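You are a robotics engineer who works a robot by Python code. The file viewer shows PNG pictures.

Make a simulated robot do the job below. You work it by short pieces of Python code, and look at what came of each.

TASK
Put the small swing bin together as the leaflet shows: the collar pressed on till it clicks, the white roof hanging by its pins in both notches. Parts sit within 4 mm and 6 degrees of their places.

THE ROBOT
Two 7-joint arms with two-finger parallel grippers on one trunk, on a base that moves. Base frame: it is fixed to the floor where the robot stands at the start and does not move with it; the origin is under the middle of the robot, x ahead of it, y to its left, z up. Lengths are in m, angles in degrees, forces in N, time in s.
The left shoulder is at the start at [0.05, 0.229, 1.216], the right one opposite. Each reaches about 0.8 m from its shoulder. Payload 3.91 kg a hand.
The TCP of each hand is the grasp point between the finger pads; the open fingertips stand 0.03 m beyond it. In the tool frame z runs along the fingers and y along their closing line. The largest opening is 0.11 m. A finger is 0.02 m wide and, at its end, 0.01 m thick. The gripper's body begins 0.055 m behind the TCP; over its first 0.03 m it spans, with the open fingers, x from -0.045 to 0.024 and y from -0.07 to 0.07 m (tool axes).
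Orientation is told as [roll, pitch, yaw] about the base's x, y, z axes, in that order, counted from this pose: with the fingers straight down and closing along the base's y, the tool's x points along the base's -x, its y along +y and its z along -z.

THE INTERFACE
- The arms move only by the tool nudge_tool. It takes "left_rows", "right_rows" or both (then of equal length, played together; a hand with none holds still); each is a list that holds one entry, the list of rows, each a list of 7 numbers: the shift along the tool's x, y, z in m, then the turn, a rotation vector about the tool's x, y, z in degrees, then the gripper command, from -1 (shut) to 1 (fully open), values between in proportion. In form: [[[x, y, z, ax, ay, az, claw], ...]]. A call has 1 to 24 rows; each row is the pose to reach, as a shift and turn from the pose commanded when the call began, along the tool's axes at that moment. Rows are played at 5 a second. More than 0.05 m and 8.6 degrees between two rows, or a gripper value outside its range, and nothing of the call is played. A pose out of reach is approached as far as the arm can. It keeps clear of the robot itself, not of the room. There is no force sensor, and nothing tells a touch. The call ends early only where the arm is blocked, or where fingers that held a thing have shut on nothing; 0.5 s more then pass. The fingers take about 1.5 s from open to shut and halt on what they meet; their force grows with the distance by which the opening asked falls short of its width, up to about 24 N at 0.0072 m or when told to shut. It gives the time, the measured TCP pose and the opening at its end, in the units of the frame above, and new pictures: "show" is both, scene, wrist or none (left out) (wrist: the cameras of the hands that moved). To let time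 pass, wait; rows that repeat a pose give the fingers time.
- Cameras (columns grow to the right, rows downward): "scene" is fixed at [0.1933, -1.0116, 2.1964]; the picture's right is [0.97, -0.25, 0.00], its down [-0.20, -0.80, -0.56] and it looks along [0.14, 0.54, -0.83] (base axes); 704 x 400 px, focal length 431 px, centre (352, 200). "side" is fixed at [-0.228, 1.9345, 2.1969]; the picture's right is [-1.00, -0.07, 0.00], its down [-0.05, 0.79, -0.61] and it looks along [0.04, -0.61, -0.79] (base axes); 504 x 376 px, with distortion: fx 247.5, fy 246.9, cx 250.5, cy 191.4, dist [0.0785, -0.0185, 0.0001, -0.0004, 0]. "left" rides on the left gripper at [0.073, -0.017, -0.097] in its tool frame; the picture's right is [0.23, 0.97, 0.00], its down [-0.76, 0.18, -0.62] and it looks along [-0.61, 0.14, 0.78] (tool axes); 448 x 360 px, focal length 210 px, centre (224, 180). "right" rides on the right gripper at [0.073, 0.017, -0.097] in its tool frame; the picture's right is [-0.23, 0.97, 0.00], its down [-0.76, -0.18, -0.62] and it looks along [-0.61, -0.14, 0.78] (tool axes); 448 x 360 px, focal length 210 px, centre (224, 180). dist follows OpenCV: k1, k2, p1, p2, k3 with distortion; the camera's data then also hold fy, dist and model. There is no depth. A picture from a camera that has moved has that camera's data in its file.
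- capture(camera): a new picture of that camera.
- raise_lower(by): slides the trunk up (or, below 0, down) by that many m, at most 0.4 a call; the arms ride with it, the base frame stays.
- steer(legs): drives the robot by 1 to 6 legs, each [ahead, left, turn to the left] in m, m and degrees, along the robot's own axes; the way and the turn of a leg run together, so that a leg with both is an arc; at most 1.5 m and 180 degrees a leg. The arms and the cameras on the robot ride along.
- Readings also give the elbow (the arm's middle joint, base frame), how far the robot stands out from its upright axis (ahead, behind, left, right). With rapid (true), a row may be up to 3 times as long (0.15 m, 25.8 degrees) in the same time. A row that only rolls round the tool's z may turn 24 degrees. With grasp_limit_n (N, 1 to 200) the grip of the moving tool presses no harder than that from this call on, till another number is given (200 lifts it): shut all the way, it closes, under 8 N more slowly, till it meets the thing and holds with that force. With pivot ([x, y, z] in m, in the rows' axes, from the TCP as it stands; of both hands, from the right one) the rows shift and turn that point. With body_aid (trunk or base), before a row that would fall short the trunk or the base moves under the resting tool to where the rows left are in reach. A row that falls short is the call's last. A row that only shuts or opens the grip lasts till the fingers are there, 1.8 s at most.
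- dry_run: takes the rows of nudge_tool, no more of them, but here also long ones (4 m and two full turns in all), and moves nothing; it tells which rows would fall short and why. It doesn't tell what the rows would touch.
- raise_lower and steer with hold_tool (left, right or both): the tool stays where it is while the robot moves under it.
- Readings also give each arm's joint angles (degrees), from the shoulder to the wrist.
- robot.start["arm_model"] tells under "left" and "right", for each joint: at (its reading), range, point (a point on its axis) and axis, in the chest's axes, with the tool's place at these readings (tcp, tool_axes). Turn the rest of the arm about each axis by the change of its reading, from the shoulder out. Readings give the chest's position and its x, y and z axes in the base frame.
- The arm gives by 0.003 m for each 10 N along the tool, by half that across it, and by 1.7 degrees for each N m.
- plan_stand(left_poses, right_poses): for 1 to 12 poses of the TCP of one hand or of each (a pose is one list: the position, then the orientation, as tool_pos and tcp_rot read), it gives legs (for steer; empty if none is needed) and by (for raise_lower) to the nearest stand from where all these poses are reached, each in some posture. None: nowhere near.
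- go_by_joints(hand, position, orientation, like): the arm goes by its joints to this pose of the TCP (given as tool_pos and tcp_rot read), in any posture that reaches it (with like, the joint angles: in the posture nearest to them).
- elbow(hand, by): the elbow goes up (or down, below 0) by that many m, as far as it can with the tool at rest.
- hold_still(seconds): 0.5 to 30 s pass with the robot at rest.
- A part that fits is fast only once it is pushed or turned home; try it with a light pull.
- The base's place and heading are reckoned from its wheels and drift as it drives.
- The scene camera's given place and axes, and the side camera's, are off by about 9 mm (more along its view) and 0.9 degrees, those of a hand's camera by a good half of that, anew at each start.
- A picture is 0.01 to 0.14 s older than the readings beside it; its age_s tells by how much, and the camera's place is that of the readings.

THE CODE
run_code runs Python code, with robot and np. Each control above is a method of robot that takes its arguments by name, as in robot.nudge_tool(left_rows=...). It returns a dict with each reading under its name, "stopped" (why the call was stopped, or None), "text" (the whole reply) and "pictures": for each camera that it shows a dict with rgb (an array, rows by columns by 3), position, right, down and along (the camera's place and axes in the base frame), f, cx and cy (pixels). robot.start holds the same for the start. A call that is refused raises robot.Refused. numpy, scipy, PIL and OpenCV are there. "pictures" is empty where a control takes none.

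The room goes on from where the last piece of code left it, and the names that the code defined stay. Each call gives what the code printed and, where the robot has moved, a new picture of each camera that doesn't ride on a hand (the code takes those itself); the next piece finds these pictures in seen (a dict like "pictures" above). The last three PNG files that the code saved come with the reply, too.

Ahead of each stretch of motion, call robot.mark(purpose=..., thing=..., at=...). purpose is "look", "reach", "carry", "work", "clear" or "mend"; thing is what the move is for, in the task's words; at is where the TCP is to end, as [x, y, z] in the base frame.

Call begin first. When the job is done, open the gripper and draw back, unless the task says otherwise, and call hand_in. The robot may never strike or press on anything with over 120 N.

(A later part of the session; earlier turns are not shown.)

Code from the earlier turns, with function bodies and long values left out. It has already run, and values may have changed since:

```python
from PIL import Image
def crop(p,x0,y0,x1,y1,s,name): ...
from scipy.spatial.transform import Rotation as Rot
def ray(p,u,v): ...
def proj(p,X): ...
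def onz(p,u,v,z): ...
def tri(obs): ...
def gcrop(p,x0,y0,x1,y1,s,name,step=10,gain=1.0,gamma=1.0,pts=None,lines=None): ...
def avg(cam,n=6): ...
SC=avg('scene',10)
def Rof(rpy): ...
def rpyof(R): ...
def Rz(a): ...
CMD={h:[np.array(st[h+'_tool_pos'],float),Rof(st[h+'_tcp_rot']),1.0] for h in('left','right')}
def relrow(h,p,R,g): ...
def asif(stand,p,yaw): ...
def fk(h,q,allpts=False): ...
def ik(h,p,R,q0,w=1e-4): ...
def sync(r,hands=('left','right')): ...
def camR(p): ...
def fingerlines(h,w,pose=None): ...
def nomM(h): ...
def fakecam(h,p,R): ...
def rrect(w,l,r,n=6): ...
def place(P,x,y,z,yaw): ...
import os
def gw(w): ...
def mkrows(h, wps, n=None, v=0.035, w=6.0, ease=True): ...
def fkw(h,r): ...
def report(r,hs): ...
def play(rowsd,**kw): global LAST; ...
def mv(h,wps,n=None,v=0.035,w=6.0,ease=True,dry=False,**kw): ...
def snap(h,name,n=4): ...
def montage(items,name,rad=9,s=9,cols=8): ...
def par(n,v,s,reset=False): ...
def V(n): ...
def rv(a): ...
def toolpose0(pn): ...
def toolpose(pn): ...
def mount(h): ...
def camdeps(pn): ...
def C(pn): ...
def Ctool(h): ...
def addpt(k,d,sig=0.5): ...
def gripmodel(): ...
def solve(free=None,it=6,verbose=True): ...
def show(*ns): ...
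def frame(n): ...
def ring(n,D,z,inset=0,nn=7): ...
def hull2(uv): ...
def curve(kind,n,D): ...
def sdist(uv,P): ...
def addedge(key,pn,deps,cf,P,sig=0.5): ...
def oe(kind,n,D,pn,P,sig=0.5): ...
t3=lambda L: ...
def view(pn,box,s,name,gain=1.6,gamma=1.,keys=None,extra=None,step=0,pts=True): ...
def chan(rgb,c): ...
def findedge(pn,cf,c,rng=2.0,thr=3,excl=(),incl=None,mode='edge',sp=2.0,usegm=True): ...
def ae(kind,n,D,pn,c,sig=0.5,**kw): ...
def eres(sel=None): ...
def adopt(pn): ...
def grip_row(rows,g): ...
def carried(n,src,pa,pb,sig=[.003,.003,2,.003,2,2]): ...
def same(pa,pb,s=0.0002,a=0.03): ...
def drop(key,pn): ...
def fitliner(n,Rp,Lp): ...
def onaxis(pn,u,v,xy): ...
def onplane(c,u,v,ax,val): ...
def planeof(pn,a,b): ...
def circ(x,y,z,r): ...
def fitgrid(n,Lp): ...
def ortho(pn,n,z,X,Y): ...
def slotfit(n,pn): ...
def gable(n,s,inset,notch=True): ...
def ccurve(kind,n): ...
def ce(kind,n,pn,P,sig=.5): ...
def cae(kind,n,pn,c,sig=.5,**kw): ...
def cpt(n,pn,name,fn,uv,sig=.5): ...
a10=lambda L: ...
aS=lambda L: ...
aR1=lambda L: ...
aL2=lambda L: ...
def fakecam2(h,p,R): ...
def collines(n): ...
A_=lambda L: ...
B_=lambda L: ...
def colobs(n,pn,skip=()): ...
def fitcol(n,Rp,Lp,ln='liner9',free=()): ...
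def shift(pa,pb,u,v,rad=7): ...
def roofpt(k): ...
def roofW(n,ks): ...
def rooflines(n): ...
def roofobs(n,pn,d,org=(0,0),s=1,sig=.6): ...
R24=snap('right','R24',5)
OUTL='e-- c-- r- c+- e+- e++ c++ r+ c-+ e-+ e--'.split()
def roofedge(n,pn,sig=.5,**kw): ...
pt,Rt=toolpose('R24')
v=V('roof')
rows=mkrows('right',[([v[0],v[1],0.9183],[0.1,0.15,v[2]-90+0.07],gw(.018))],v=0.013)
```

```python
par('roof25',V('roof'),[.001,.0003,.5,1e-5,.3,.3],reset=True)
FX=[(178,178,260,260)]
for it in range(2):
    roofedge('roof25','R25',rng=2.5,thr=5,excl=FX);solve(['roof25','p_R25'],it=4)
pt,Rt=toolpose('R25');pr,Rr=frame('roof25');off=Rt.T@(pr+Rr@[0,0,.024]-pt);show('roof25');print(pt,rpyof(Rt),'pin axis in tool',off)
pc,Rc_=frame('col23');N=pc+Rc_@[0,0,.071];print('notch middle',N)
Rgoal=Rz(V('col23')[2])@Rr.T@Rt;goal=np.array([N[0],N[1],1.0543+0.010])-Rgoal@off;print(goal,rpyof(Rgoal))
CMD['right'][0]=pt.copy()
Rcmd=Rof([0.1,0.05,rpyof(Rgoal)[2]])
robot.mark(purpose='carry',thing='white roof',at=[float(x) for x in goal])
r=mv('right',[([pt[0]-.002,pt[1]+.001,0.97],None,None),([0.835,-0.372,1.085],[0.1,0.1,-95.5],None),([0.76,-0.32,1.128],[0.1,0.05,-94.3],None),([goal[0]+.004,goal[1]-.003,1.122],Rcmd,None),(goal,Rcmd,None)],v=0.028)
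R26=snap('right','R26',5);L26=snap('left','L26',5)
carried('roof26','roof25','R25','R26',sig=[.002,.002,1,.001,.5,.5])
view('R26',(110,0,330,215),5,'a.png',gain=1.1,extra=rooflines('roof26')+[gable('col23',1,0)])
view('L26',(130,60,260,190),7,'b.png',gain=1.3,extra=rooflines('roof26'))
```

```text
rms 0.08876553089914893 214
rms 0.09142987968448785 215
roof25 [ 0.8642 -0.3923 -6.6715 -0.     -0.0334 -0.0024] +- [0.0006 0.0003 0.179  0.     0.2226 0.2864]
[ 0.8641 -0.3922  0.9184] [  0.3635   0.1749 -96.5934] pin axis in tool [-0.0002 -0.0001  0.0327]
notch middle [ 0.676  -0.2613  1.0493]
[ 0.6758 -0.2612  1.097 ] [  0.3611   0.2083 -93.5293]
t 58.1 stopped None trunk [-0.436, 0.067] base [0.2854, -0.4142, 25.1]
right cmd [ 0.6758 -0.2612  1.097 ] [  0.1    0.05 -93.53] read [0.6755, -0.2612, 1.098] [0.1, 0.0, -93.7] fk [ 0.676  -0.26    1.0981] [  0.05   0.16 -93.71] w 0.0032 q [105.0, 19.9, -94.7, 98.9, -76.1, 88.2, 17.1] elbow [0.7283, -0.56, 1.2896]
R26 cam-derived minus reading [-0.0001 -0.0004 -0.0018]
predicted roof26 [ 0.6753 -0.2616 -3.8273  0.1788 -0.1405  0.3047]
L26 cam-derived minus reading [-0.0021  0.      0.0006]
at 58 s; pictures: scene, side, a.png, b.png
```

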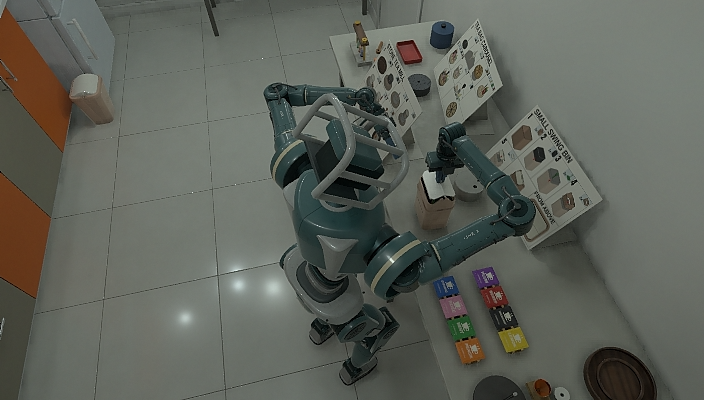

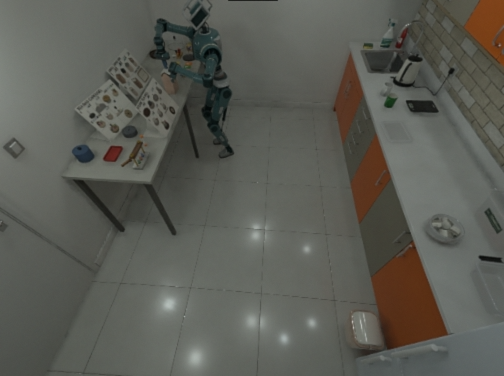

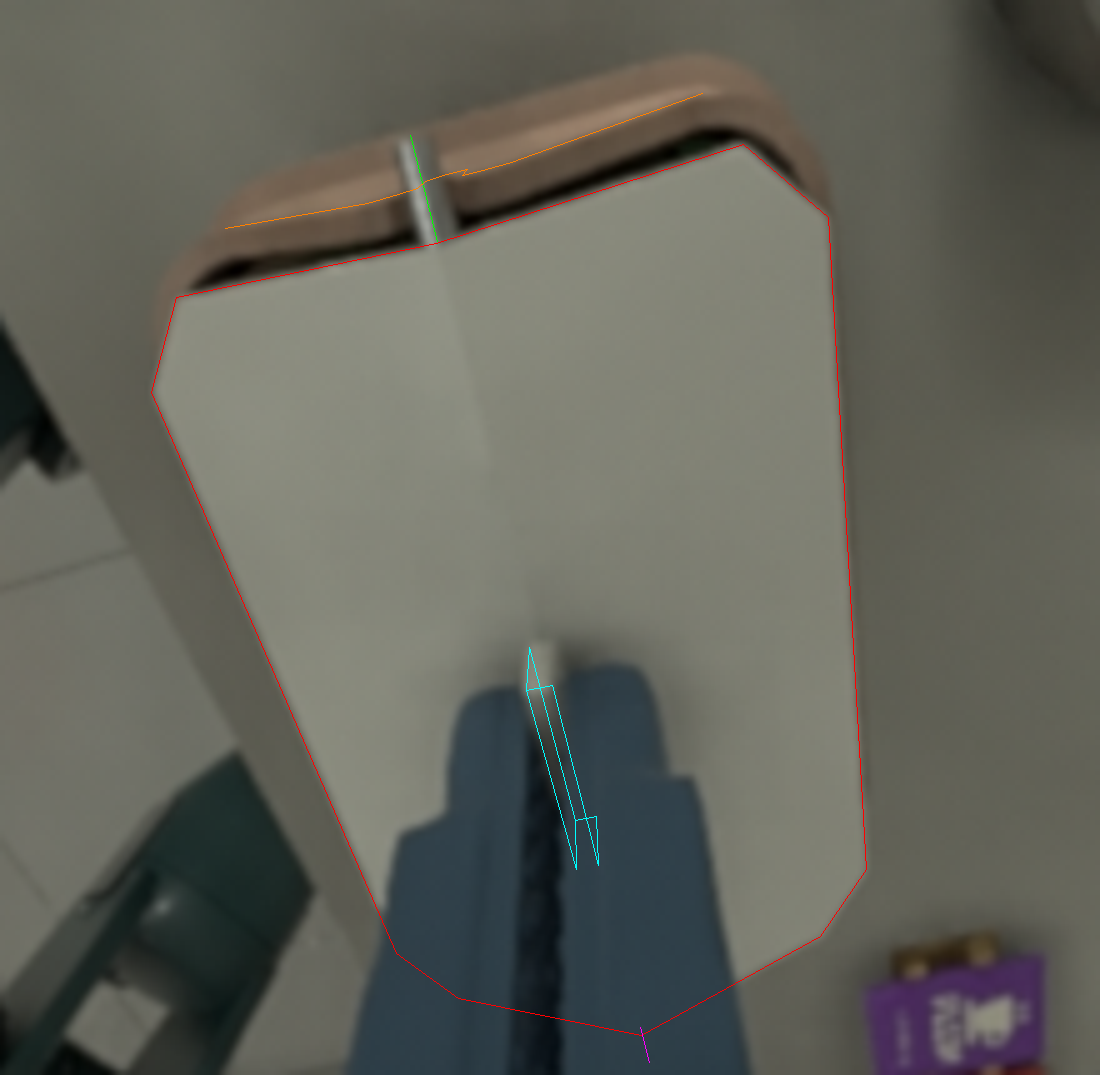

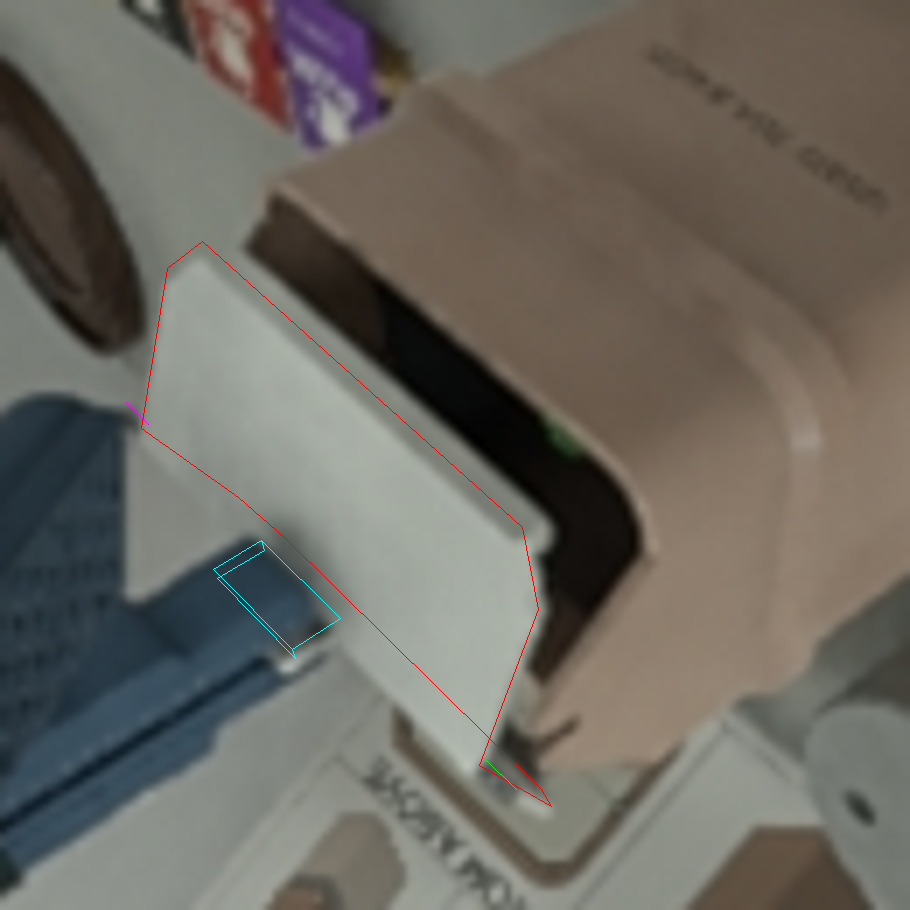

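```python
print('left bg',shift('L23','L26',160,58),shift('L23','L26',253,175),'text',shift('L23','L26',240,78,12))
same('L23','L26',.0003,.05)
def fitroof(n,Rp):
    for it in range(2):
        roofedge(n,Rp,rng=2,thr=5,excl=FX+[(190,40,205,55)])
        cae('g+i','col23',Rp,'dark',rng=2,thr=5,excl=[(0,0,157,200),(186,0,205,200),(250,0,400,200)])
        cae('in','col23',Rp,'dark',rng=2,thr=5,incl=[(148,45,158,60),(252,20,272,40)],sp=1)
        cae('out','col23',Rp,'tan',rng=2,incl=[(135,45,153,70),(266,20,285,42)],sig=1)
        cae('skirt','col23',Rp,'tan',rng=2,incl=[(152,5,268,43)],excl=[(186,15,200,40)],sig=1.5)
        solve([n,'p_'+Rp],it=4)
    pc,Rc_=frame('col23');pr,Rr=frame(n)
    print('pins in collar frame',(roofW(n,['q+','q-'])-pc)@Rc_);print('rel rot',Rot.from_matrix(Rc_.T@Rr).as_rotvec(degrees=True));show('p_'+Rp);print(toolpose(Rp)[0]);eres([Rp])
fitroof('roof26','R26')
view('R26',(135,5,285,80),9,'a.png',gain=1.4,extra=rooflines('roof26')[2:]+[gable('col23',1,1)]);view('R26',(135,5,285,80),9,'b.png',gain=1.6,keys=[])
solve(['p_L26']);view('L26',(130,60,260,190),7,'c.png',gain=1.3,extra=rooflines('roof26')+[gable('col23',1,0),gable('col23',-1,0)])
```

```text
left bg [0.   0.06] [-0.04 -0.  ] text [-0.03  0.05]
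rms 0.19930669861935776 368
rms 0.1951512879241857 366
pins in collar frame [[ 0.0003  0.0577  0.0853]
 [ 0.0001 -0.0577  0.0859]]
rel rot [-0.2837 -0.6349 -0.0919]
p_R26 [ 0.0008  0.0001 -0.0004 -0.0188 -0.0036  0.0297] +- [0.0002 0.0001 0.0004 0.0829 0.0975 0.0744]
[ 0.6763 -0.2613  1.0968]
('outl', 'roof26') R26 208 med 0.0 mad 0.1
('g+i', 'col23') R26 38 med 0.01 mad 0.11
('in', 'col23') R26 38 med -0.17 mad 0.25
('out', 'col23') R26 25 med 0.14 mad 0.16
('skirt', 'col23') R26 57 med -0.6 mad 0.6
rms 0.15633223639983226 6
at 58 s; pictures: a.png, b.png, c.png
```

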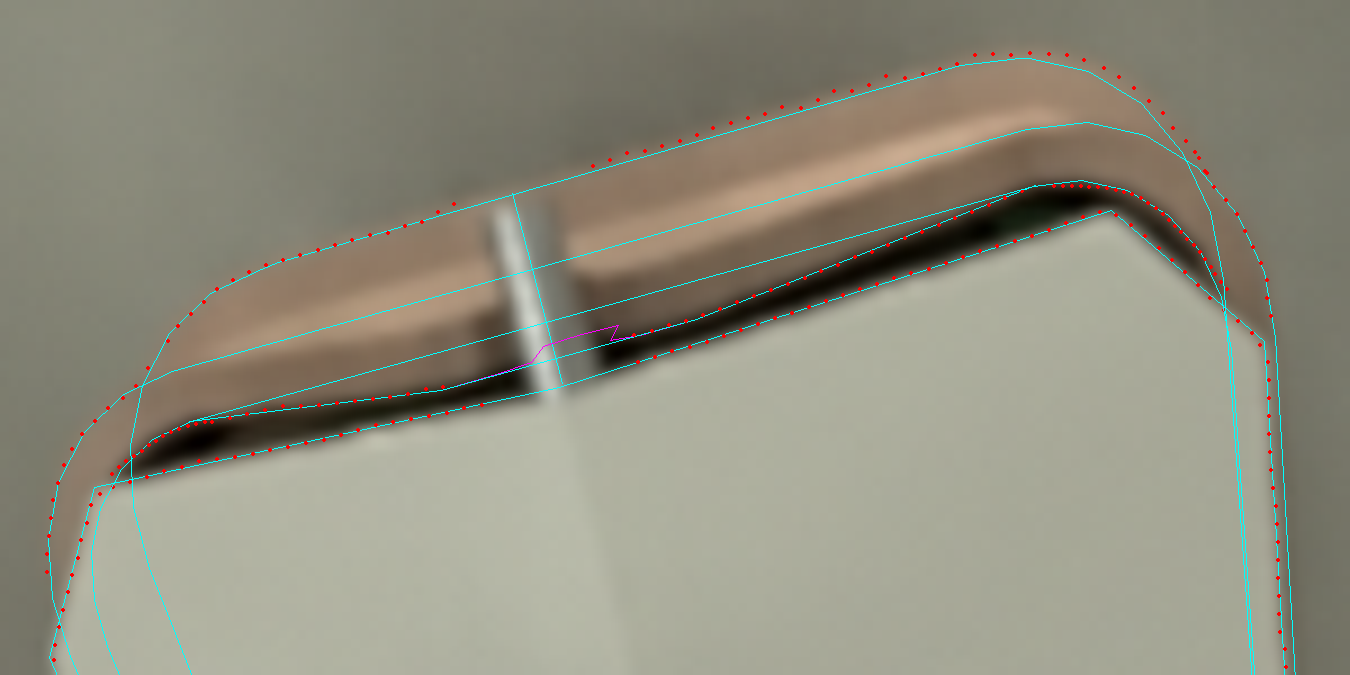

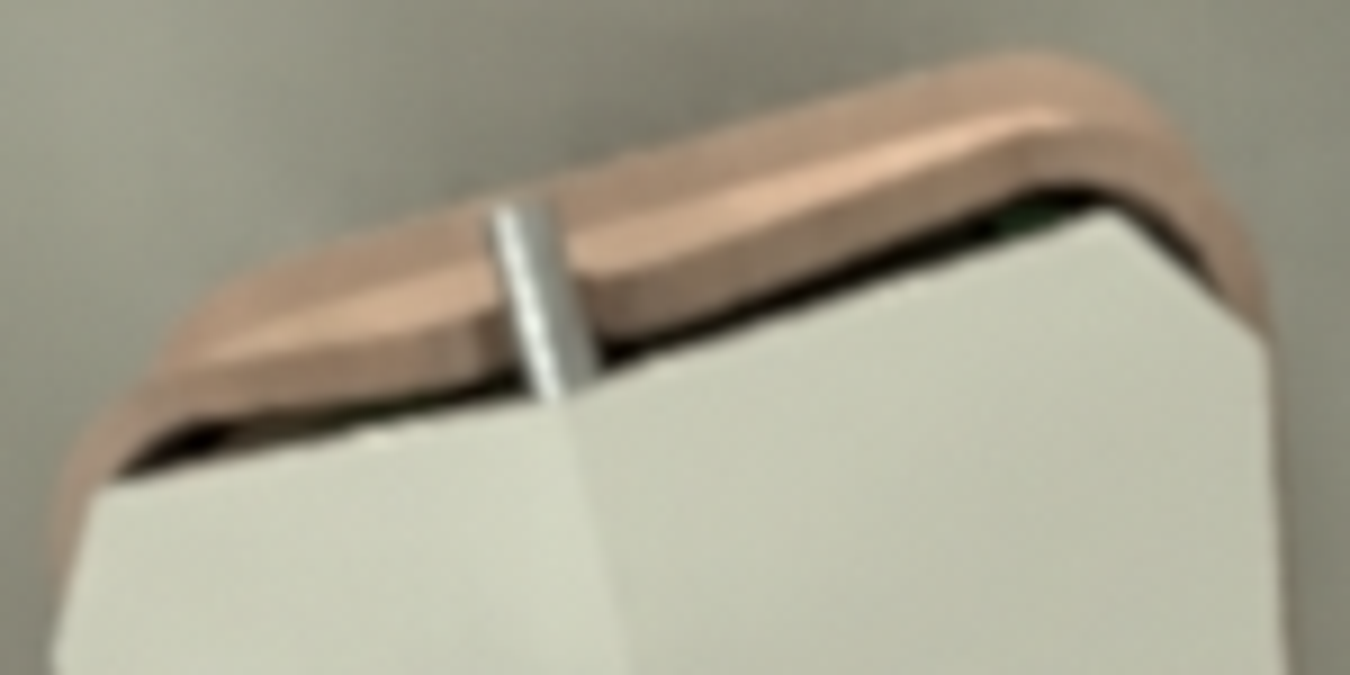

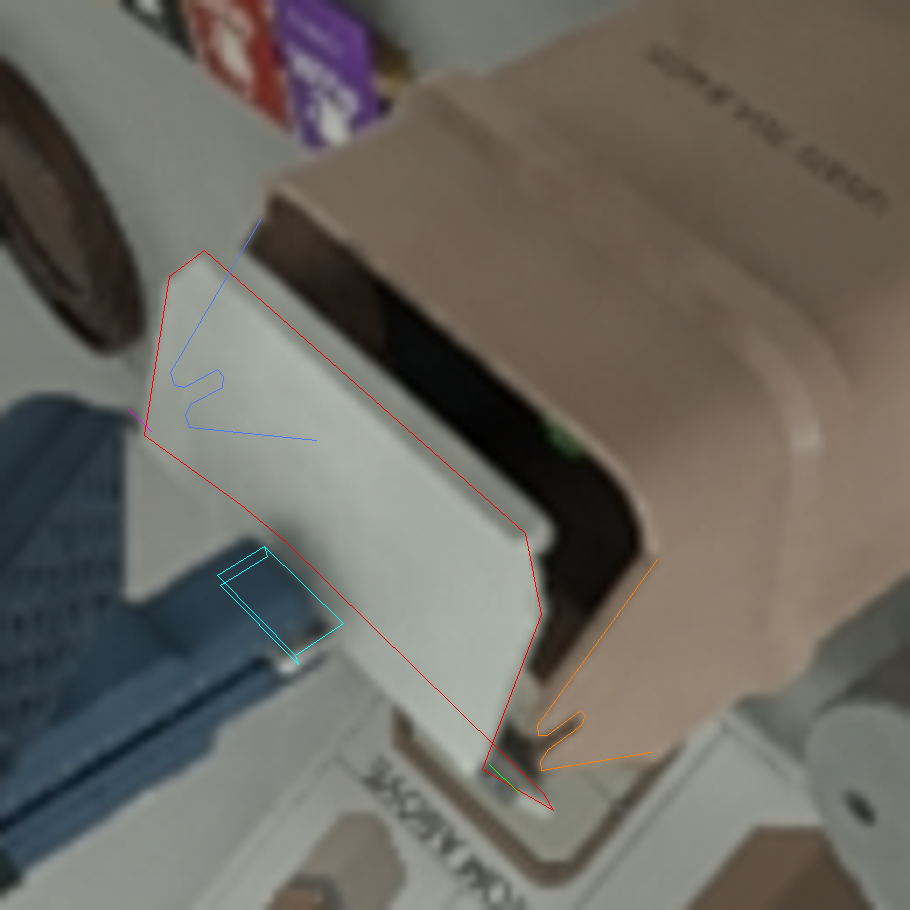

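```python
p,R,g=CMD['right']
robot.mark(purpose='carry',thing='white roof',at=[0.6755,-0.2612,1.078])
r=mv('right',[(p+[-0.0004,0,-0.005],None,None),(p+[-0.0004,0,-0.013],None,None)],n=4)
R27=snap('right','R27',5);L27=snap('left','L27',5);same('L26','L27',.0003,.05)
print('in hand',shift('R26','R27',218,133,8),shift('R26','R27',278,182,8))
carried('roof27','roof26','R26','R27',sig=[.002,.002,1,.001,.5,.5]);fitroof('roof27','R27')
view('R27',(110,0,330,215),4.5,'a.png',gain=1.3,keys=[])
solve(['p_L27']);view('L27',(130,60,260,190),7,'c.png',gain=1.3,extra=rooflines('roof27')[:1])
```

```text
t 59.3 stopped None trunk [-0.436, 0.067] base [0.2854, -0.4142, 25.1]
right cmd [ 0.6754 -0.2612  1.084 ] [  0.1    0.05 -93.53] read [0.6755, -0.2601, 1.0841] [0.1, 0.0, -93.7] fk [ 0.6752 -0.2601  1.0853] [  0.05   0.11 -93.66] w 0.0032 q [103.8, 19.9, -95.5, 99.5, -77.4, 87.1, 17.5] elbow [0.7313, -0.5563, 1.2861]
in hand [ 0.1  -0.19] [-0.2   0.14]
R27 cam-derived minus reading [-0.0002 -0.0006  0.0008]
predicted roof27 [ 0.6753 -0.2606 -3.7413  0.1659 -0.4216  0.2268]
rms 0.2100901174511003 320
rms 0.23676268546082918 360
pins in collar frame [[-0.0001  0.0575  0.0734]
 [-0.0003 -0.0579  0.0735]]
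rel rot [-0.0526 -0.5927 -0.1096]
p_R27 [ 0.0003 -0.0009  0.      0.031   0.0023  0.0193] +- [0.0002 0.0001 0.0004 0.0819 0.098  0.0738]
[ 0.6757 -0.2613  1.0845]
('outl', 'roof27') R27 208 med 0.01 mad 0.11
('g+i', 'col23') R27 38 med -0.21 mad 0.24
('in', 'col23') R27 32 med -0.34 mad 0.34
('out', 'col23') R27 27 med 0.11 mad 0.2
('skirt', 'col23') R27 55 med -0.41 mad 0.41
L27 cam-derived minus reading [-0.002   0.      0.0005]
rms 0.1259273193362255 6
at 59 s; pictures: scene, side, a.png, c.png
```

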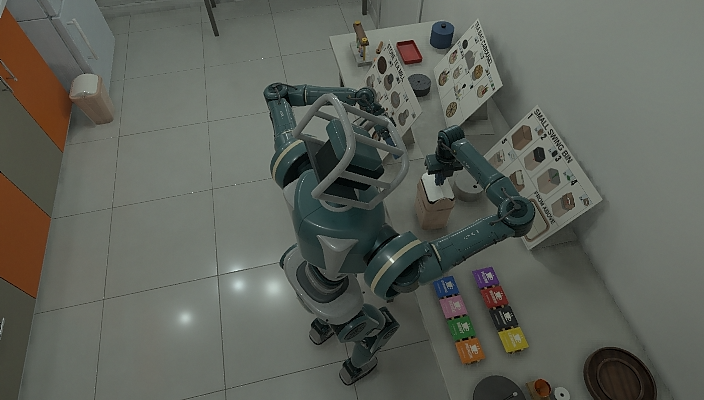

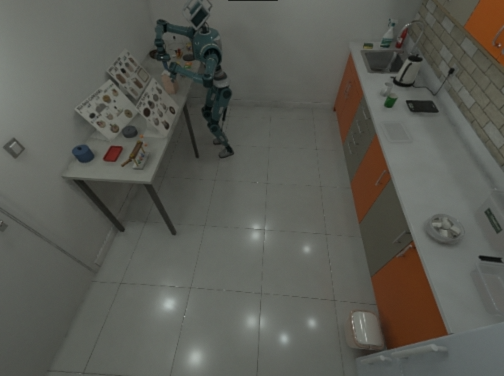

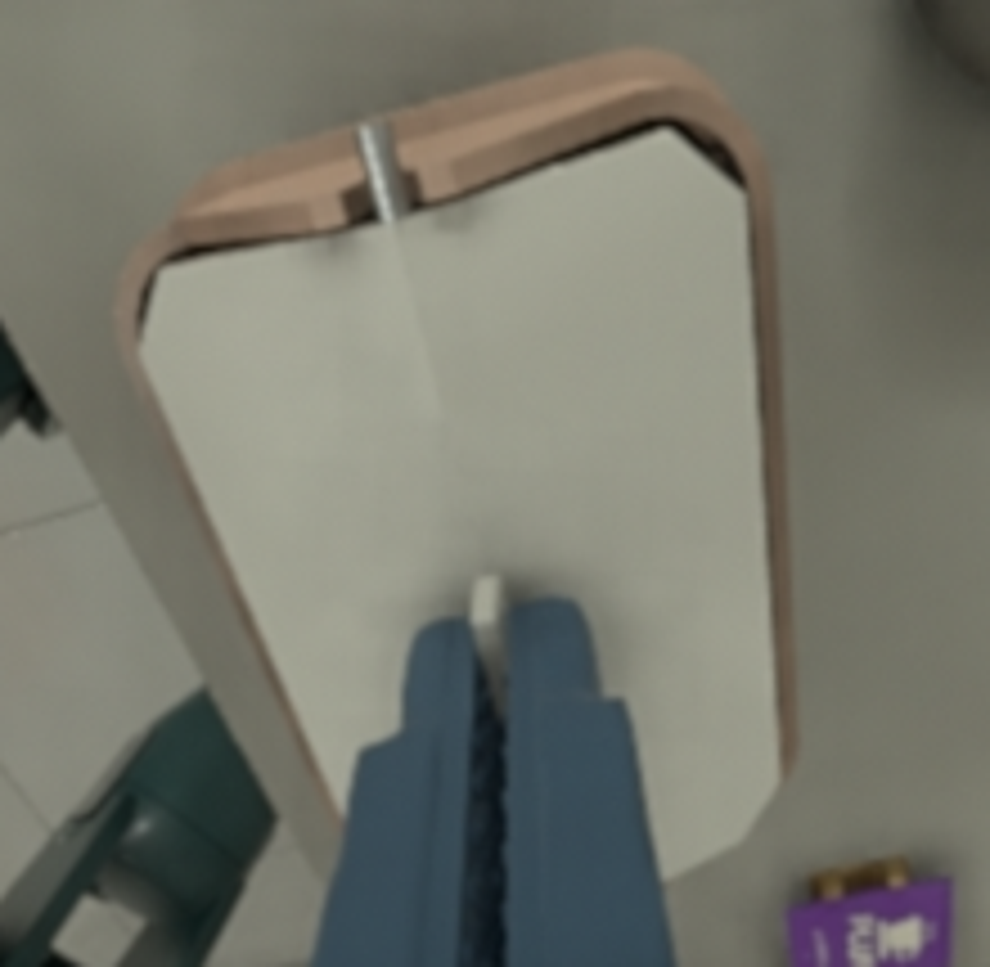

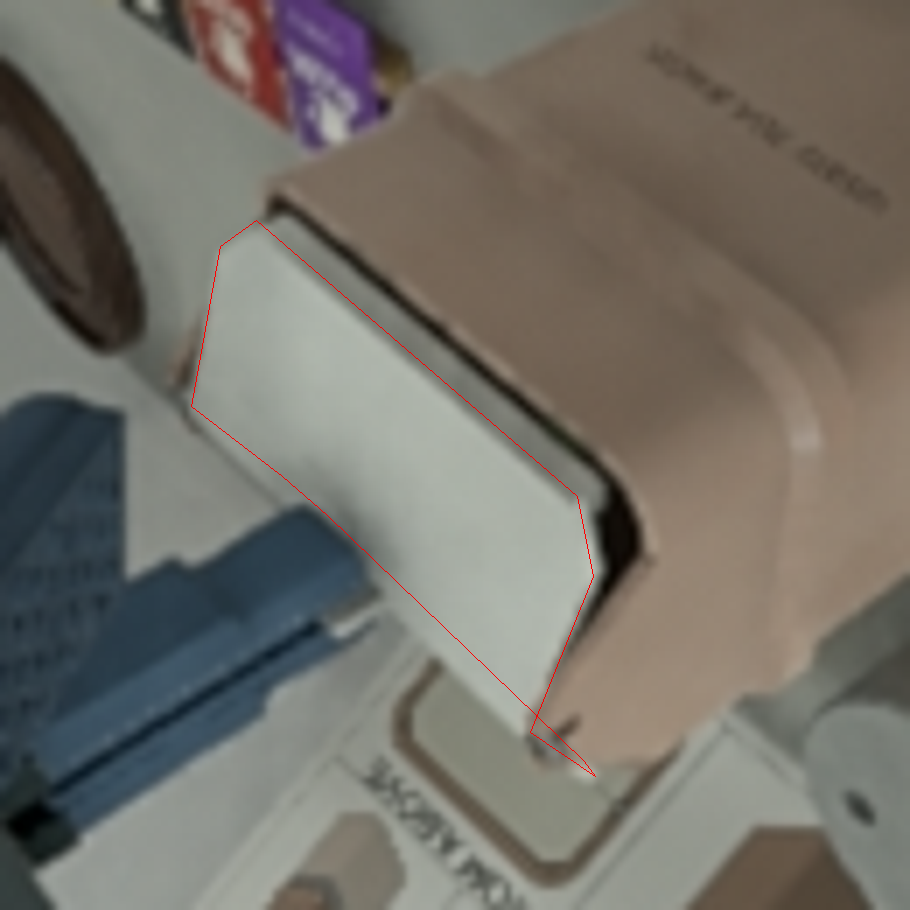

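```python
p,R,g=CMD['right']
r=mv('right',[(p+[0,0,-0.008],None,None)],n=3)
R28=snap('right','R28',4);L28=snap('left','L28',4);same('L27','L28',.0003,.05)
print('in hand',shift('R27','R28',218,133,8),shift('R27','R28',278,182,8),'body text',shift('L26','L28',240,78,12))
carried('roof28','roof27','R27','R28',sig=[.002,.002,1,.001,.5,.5])
pc,Rc_=frame('col23');print((roofW('roof28',['q+','q-'])-pc)@Rc_)
view('R28',(110,0,330,215),4.5,'a.png',gain=1.3,keys=[])
view('L28',(130,60,260,190),7,'c.png',gain=1.3)
```

```text
t 60.0 stopped None trunk [-0.436, 0.067] base [0.2854, -0.4142, 25.1]
right cmd [ 0.6754 -0.2612  1.076 ] [  0.1    0.05 -93.53] read [0.6745, -0.2612, 1.0776] [0.1, 0.1, -93.7] fk [ 0.675  -0.2599  1.0791] [ -0.03   0.14 -93.72] w 0.0032 q [103.2, 19.9, -95.9, 99.7, -78.0, 86.5, 17.7] elbow [0.7292, -0.5549, 1.2825]
in hand [-0.04  0.28] [-0.88  0.79] body text [-0.04  0.02]
R28 cam-derived minus reading [ 0.0003  0.0009 -0.0001]
predicted roof28 [ 0.6746 -0.2609 -3.6408  0.1591 -0.0884  0.2976]
[[-0.0011  0.058   0.0665]
 [-0.0012 -0.0574  0.0665]]
L28 cam-derived minus reading [-0.002   0.      0.0005]
at 60 s; pictures: scene, side, a.png, c.png
```

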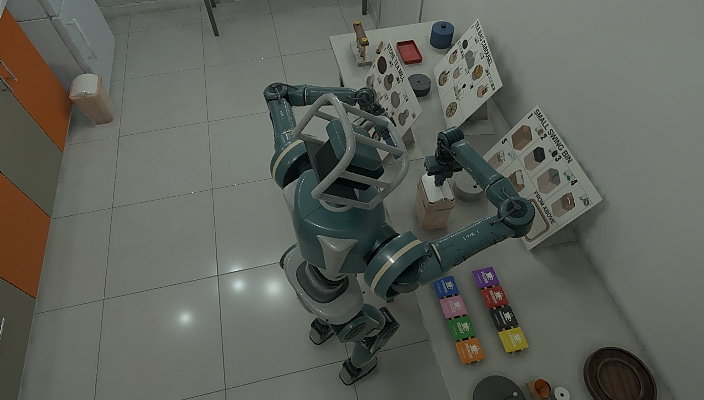

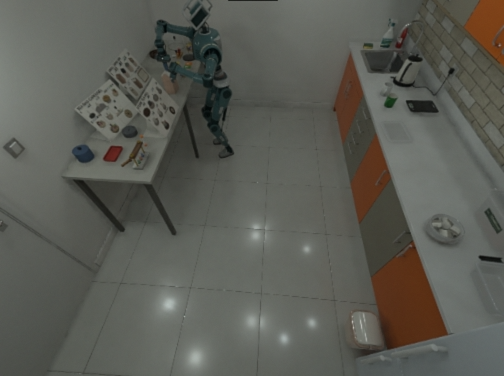

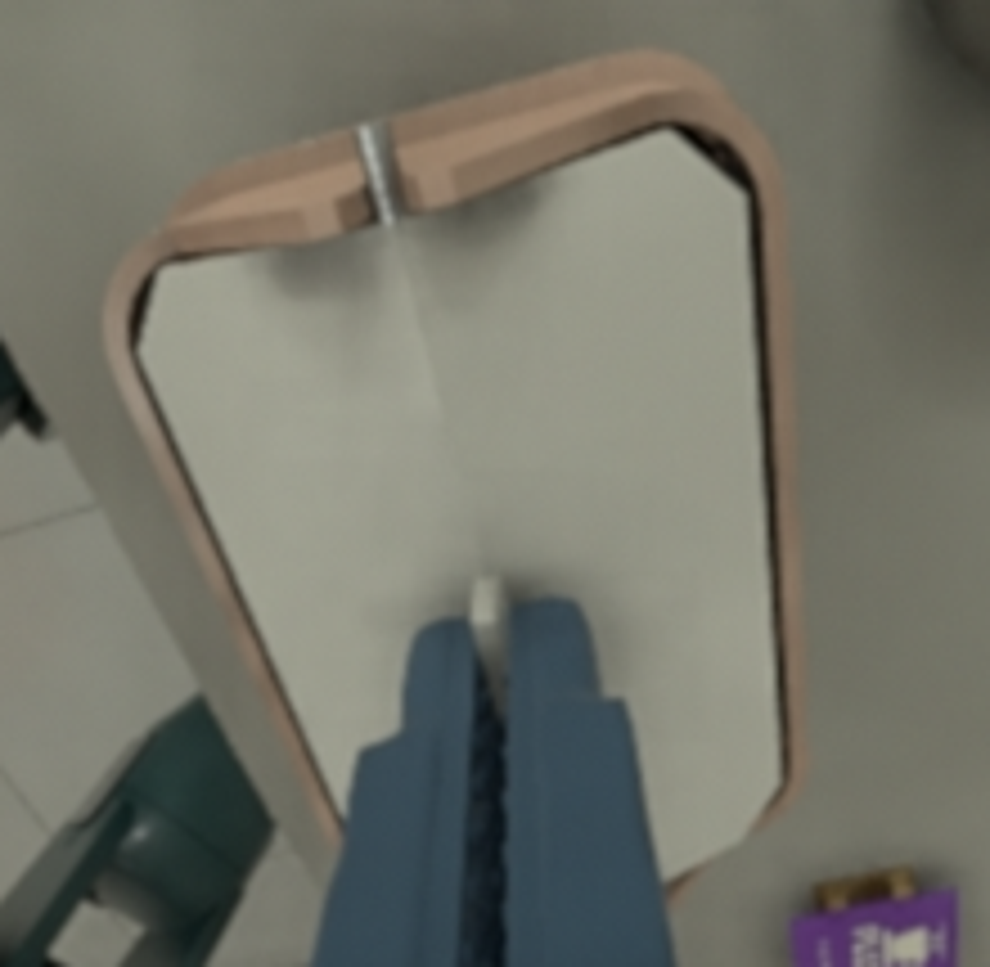

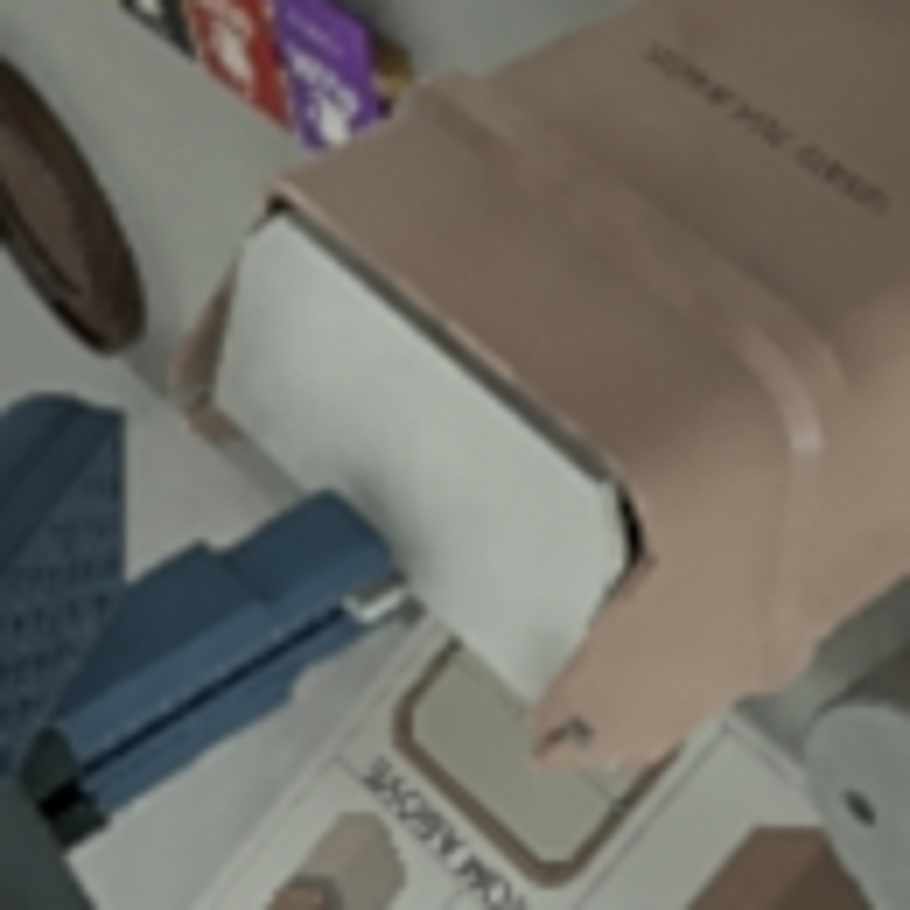

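```python
p,R,g=CMD['right']
robot.mark(purpose='clear',thing='white roof',at=[0.6754,-0.2612,1.18])
rows=np.array([relrow('right',[p[0],p[1],z],R,gg) for z,gg in[(p[2],gw(.028)),(1.085,gw(.04)),(1.108,gw(.06)),(1.14,gw(.08)),(1.168,1),(1.18,1)]])
print(robot.dry_run(right_rows=[rows.tolist()])['text'])
r=play({'right':rows})
R29=snap('right','R29',4);L29=snap('left','L29',4);same('L28','L29',.0003,.05)
view('R29',(150,0,290,150),7,'a.png',gain=1.3,keys=[])
view('L29',(130,30,320,200),6,'b.png',gain=1.4)
```

```text
every row is in reach
t 62.0 stopped None trunk [-0.436, 0.067] base [0.2854, -0.4142, 25.1]
right cmd [ 0.6754 -0.2612  1.18  ] [  0.1    0.05 -93.53] read [0.6747, -0.261, 1.1802] [0.2, 0.1, -93.7] fk [ 0.675  -0.2601  1.1796] [  0.06   0.24 -93.79] w 0.1097 q [112.3, 18.8, -89.6, 93.5, -68.5, 95.9, 14.9] elbow [0.7156, -0.5553, 1.3328]
R29 cam-derived minus reading [-0.0013 -0.0006 -0.001 ]
L29 cam-derived minus reading [-0.002   0.      0.0006]
at 62 s; pictures: scene, side, a.png, b.png
```

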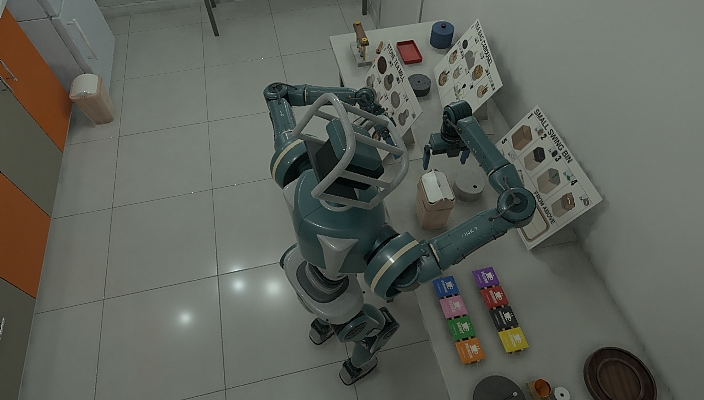

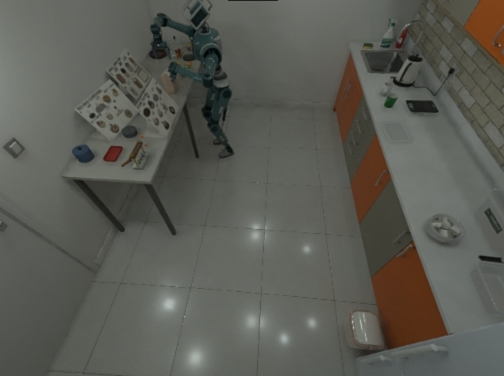

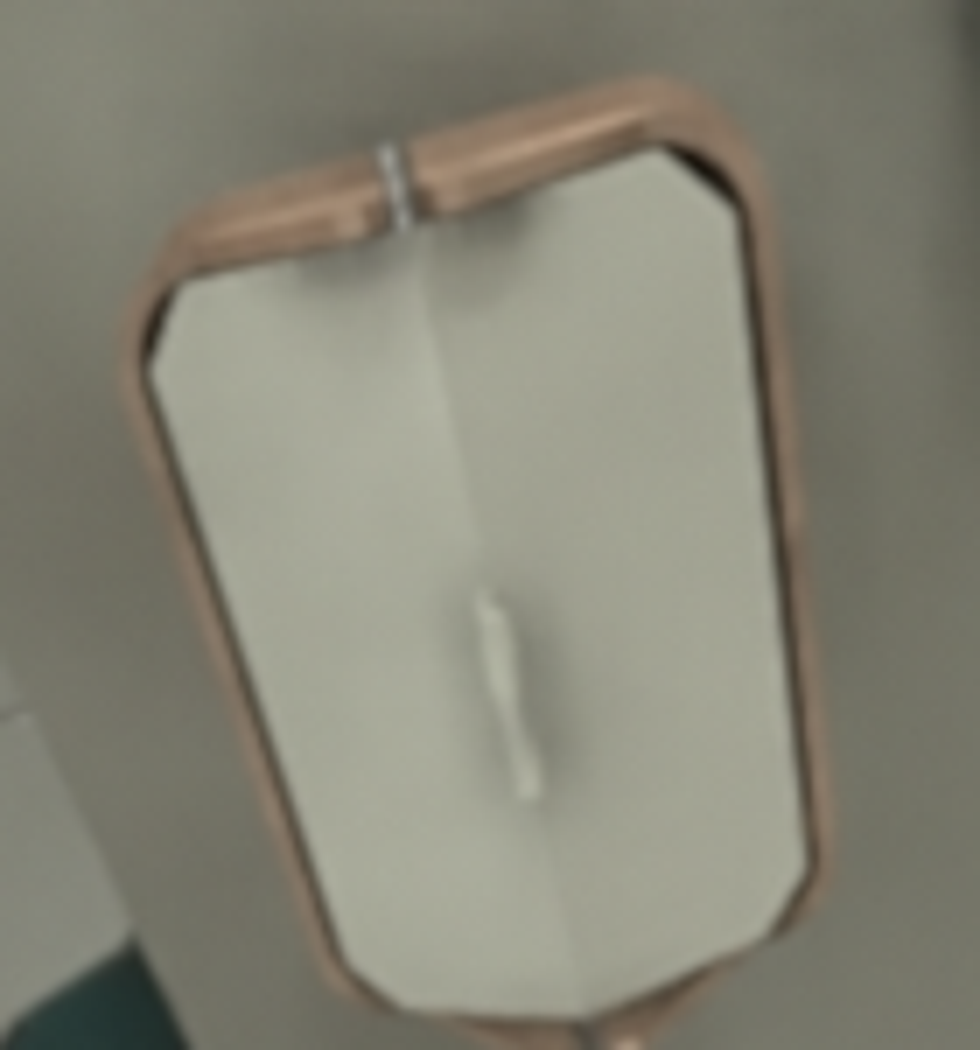

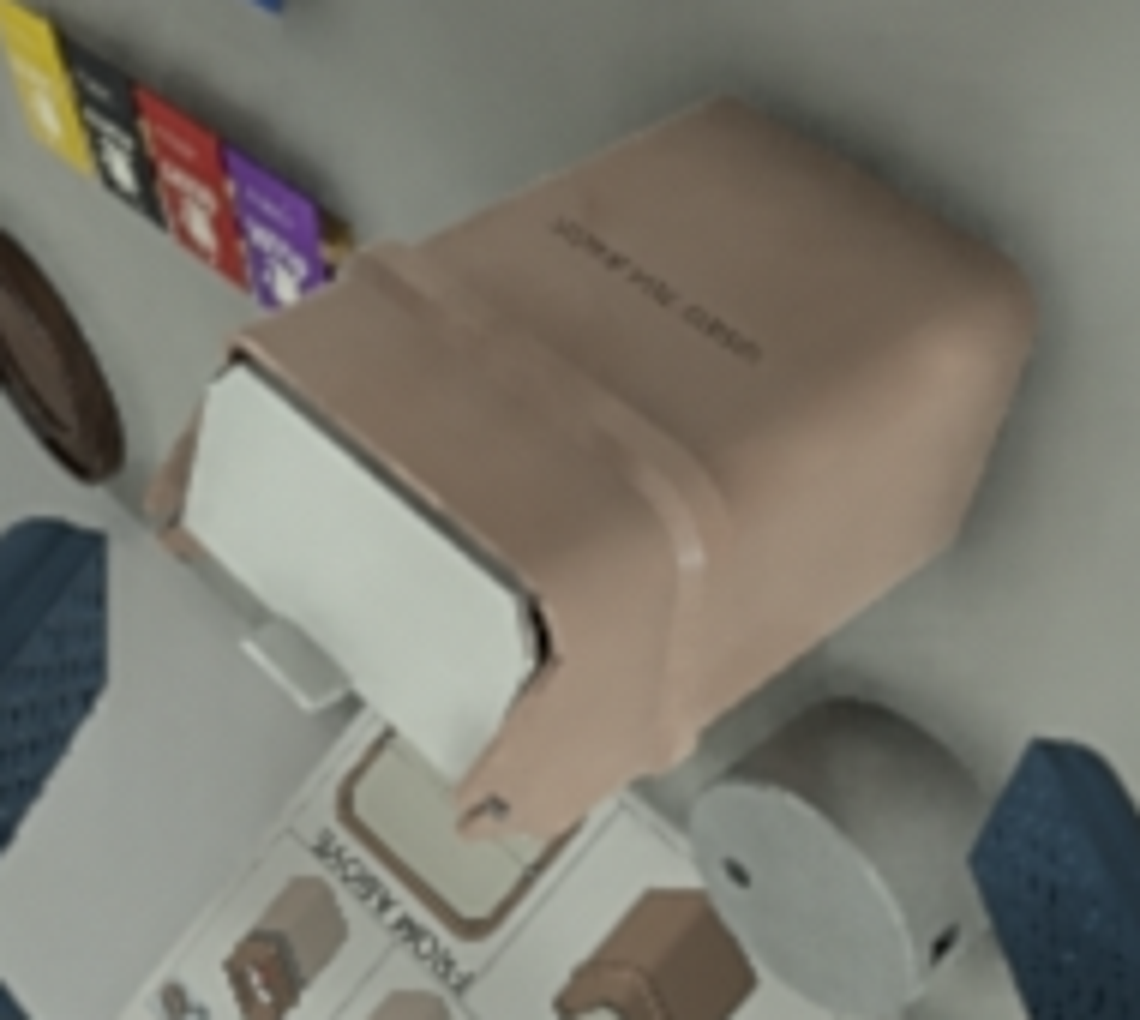

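```python
par('roof29',[.6757,-.261,-3.65,.1595,0,0],[.004,.004,3,.004,4,4],reset=True)
for it in range(2):
    cae('out','col23','R29','tan',rng=2,excl=[(172,0,256,42),(205,135,262,170)],sig=1);cae('skirt','col23','R29','tan',rng=2,incl=[(175,5,255,33)],excl=[(200,15,212,40)],sig=1.5)
    roofedge('roof29','R29',rng=2,thr=5,excl=[(180,20,235,42)])
    roofedge('roof29','L29',rng=2,thr=8,incl=[(158,88,172,118)],sig=1)
    solve(['roof29','p_R29','p_L29'],it=4)
pc,Rc_=frame('col23');pr,Rr=frame('roof29')
print('pins in collar frame',(roofW('roof29',['q+','q-'])-pc)@Rc_,'notch bottom',V('colE')[6]);print('rel rot',Rot.from_matrix(Rc_.T@Rr).as_rotvec(degrees=True));show('roof29','col23')
view('R29',(190,120,280,175),11,'a.png',gain=1.4,keys=[])
SE=avg('scene',3)
gcrop(SC,330,0,680,400,2,'t.png',gain=1.4,step=0);a=np.array(Image.open('t.png'));gcrop(SE,330,0,680,400,2,'t.png',gain=1.4,step=0);b=np.array(Image.open('t.png'));os.remove('t.png')
Image.fromarray(np.hstack([a,b])).save('b.png')
```

```text
rms 0.18128213422739473 326
rms 0.18406033425089138 329
pins in collar frame [[-0.0004  0.0576  0.0669]
 [-0.0003 -0.0578  0.067 ]] notch bottom 0.06448963090478423
rel rot [-0.0336 -0.2905  0.024 ]
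roof29 [ 0.6753 -0.2614 -3.5829  0.1596 -0.1323  0.5888] +- [0.0003 0.0004 0.2826 0.0008 0.824  1.3768]
col23 [ 0.6749 -0.2614 -3.6074  0.1166 -0.0991  0.8793] +- [0.0005 0.0006 0.1481 0.0006 0.204  0.3037]
at 62 s; pictures: a.png, b.png
```

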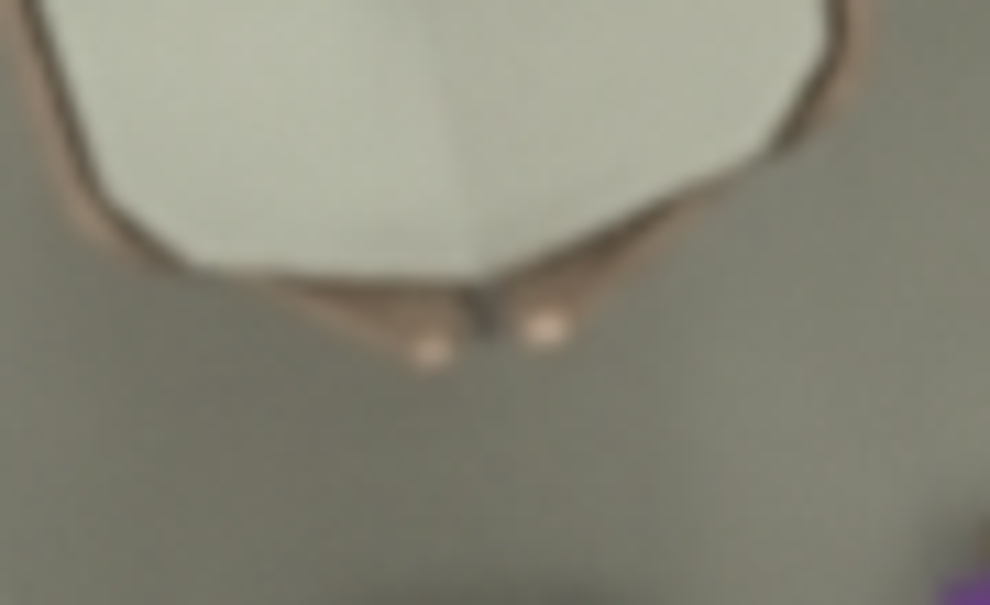

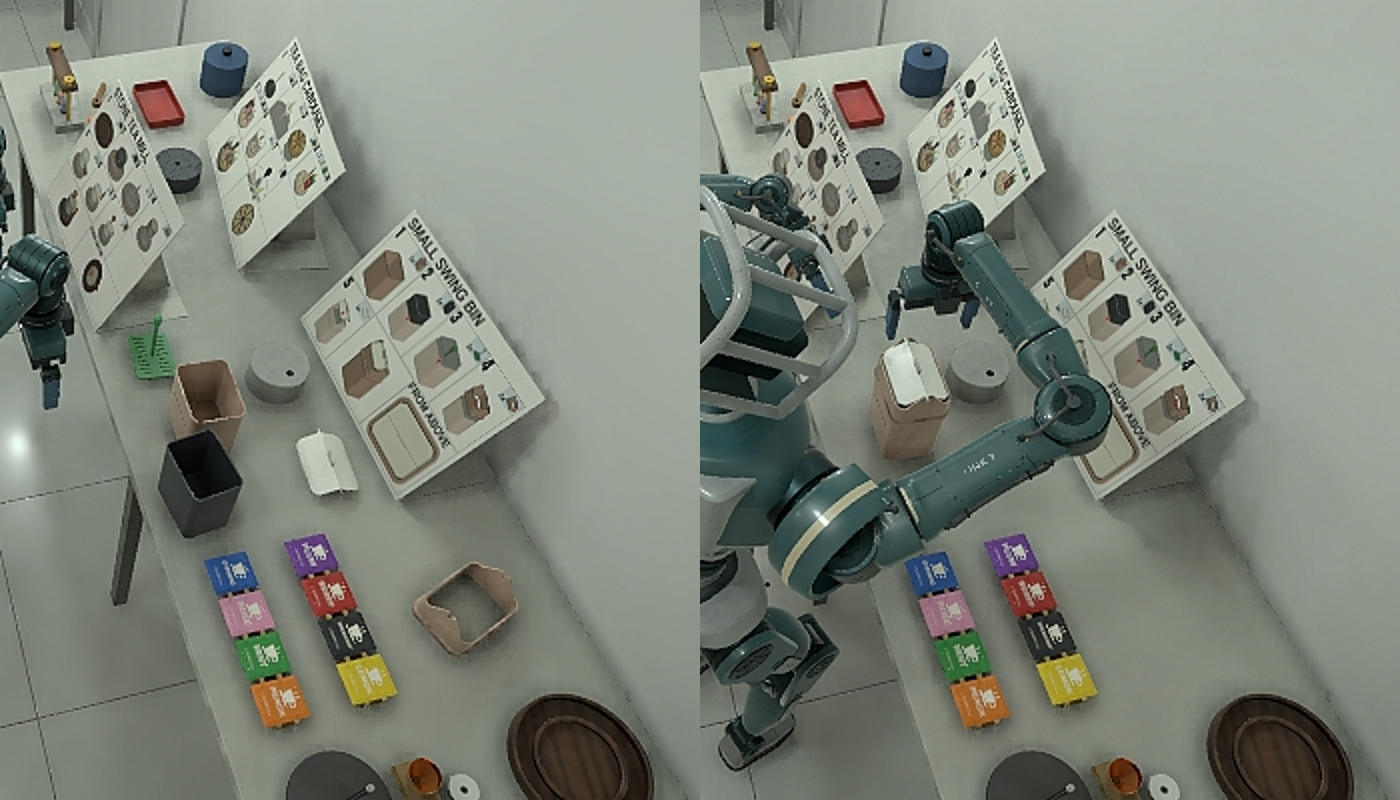

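Request:
hand_in()

```text
Handed in.
```

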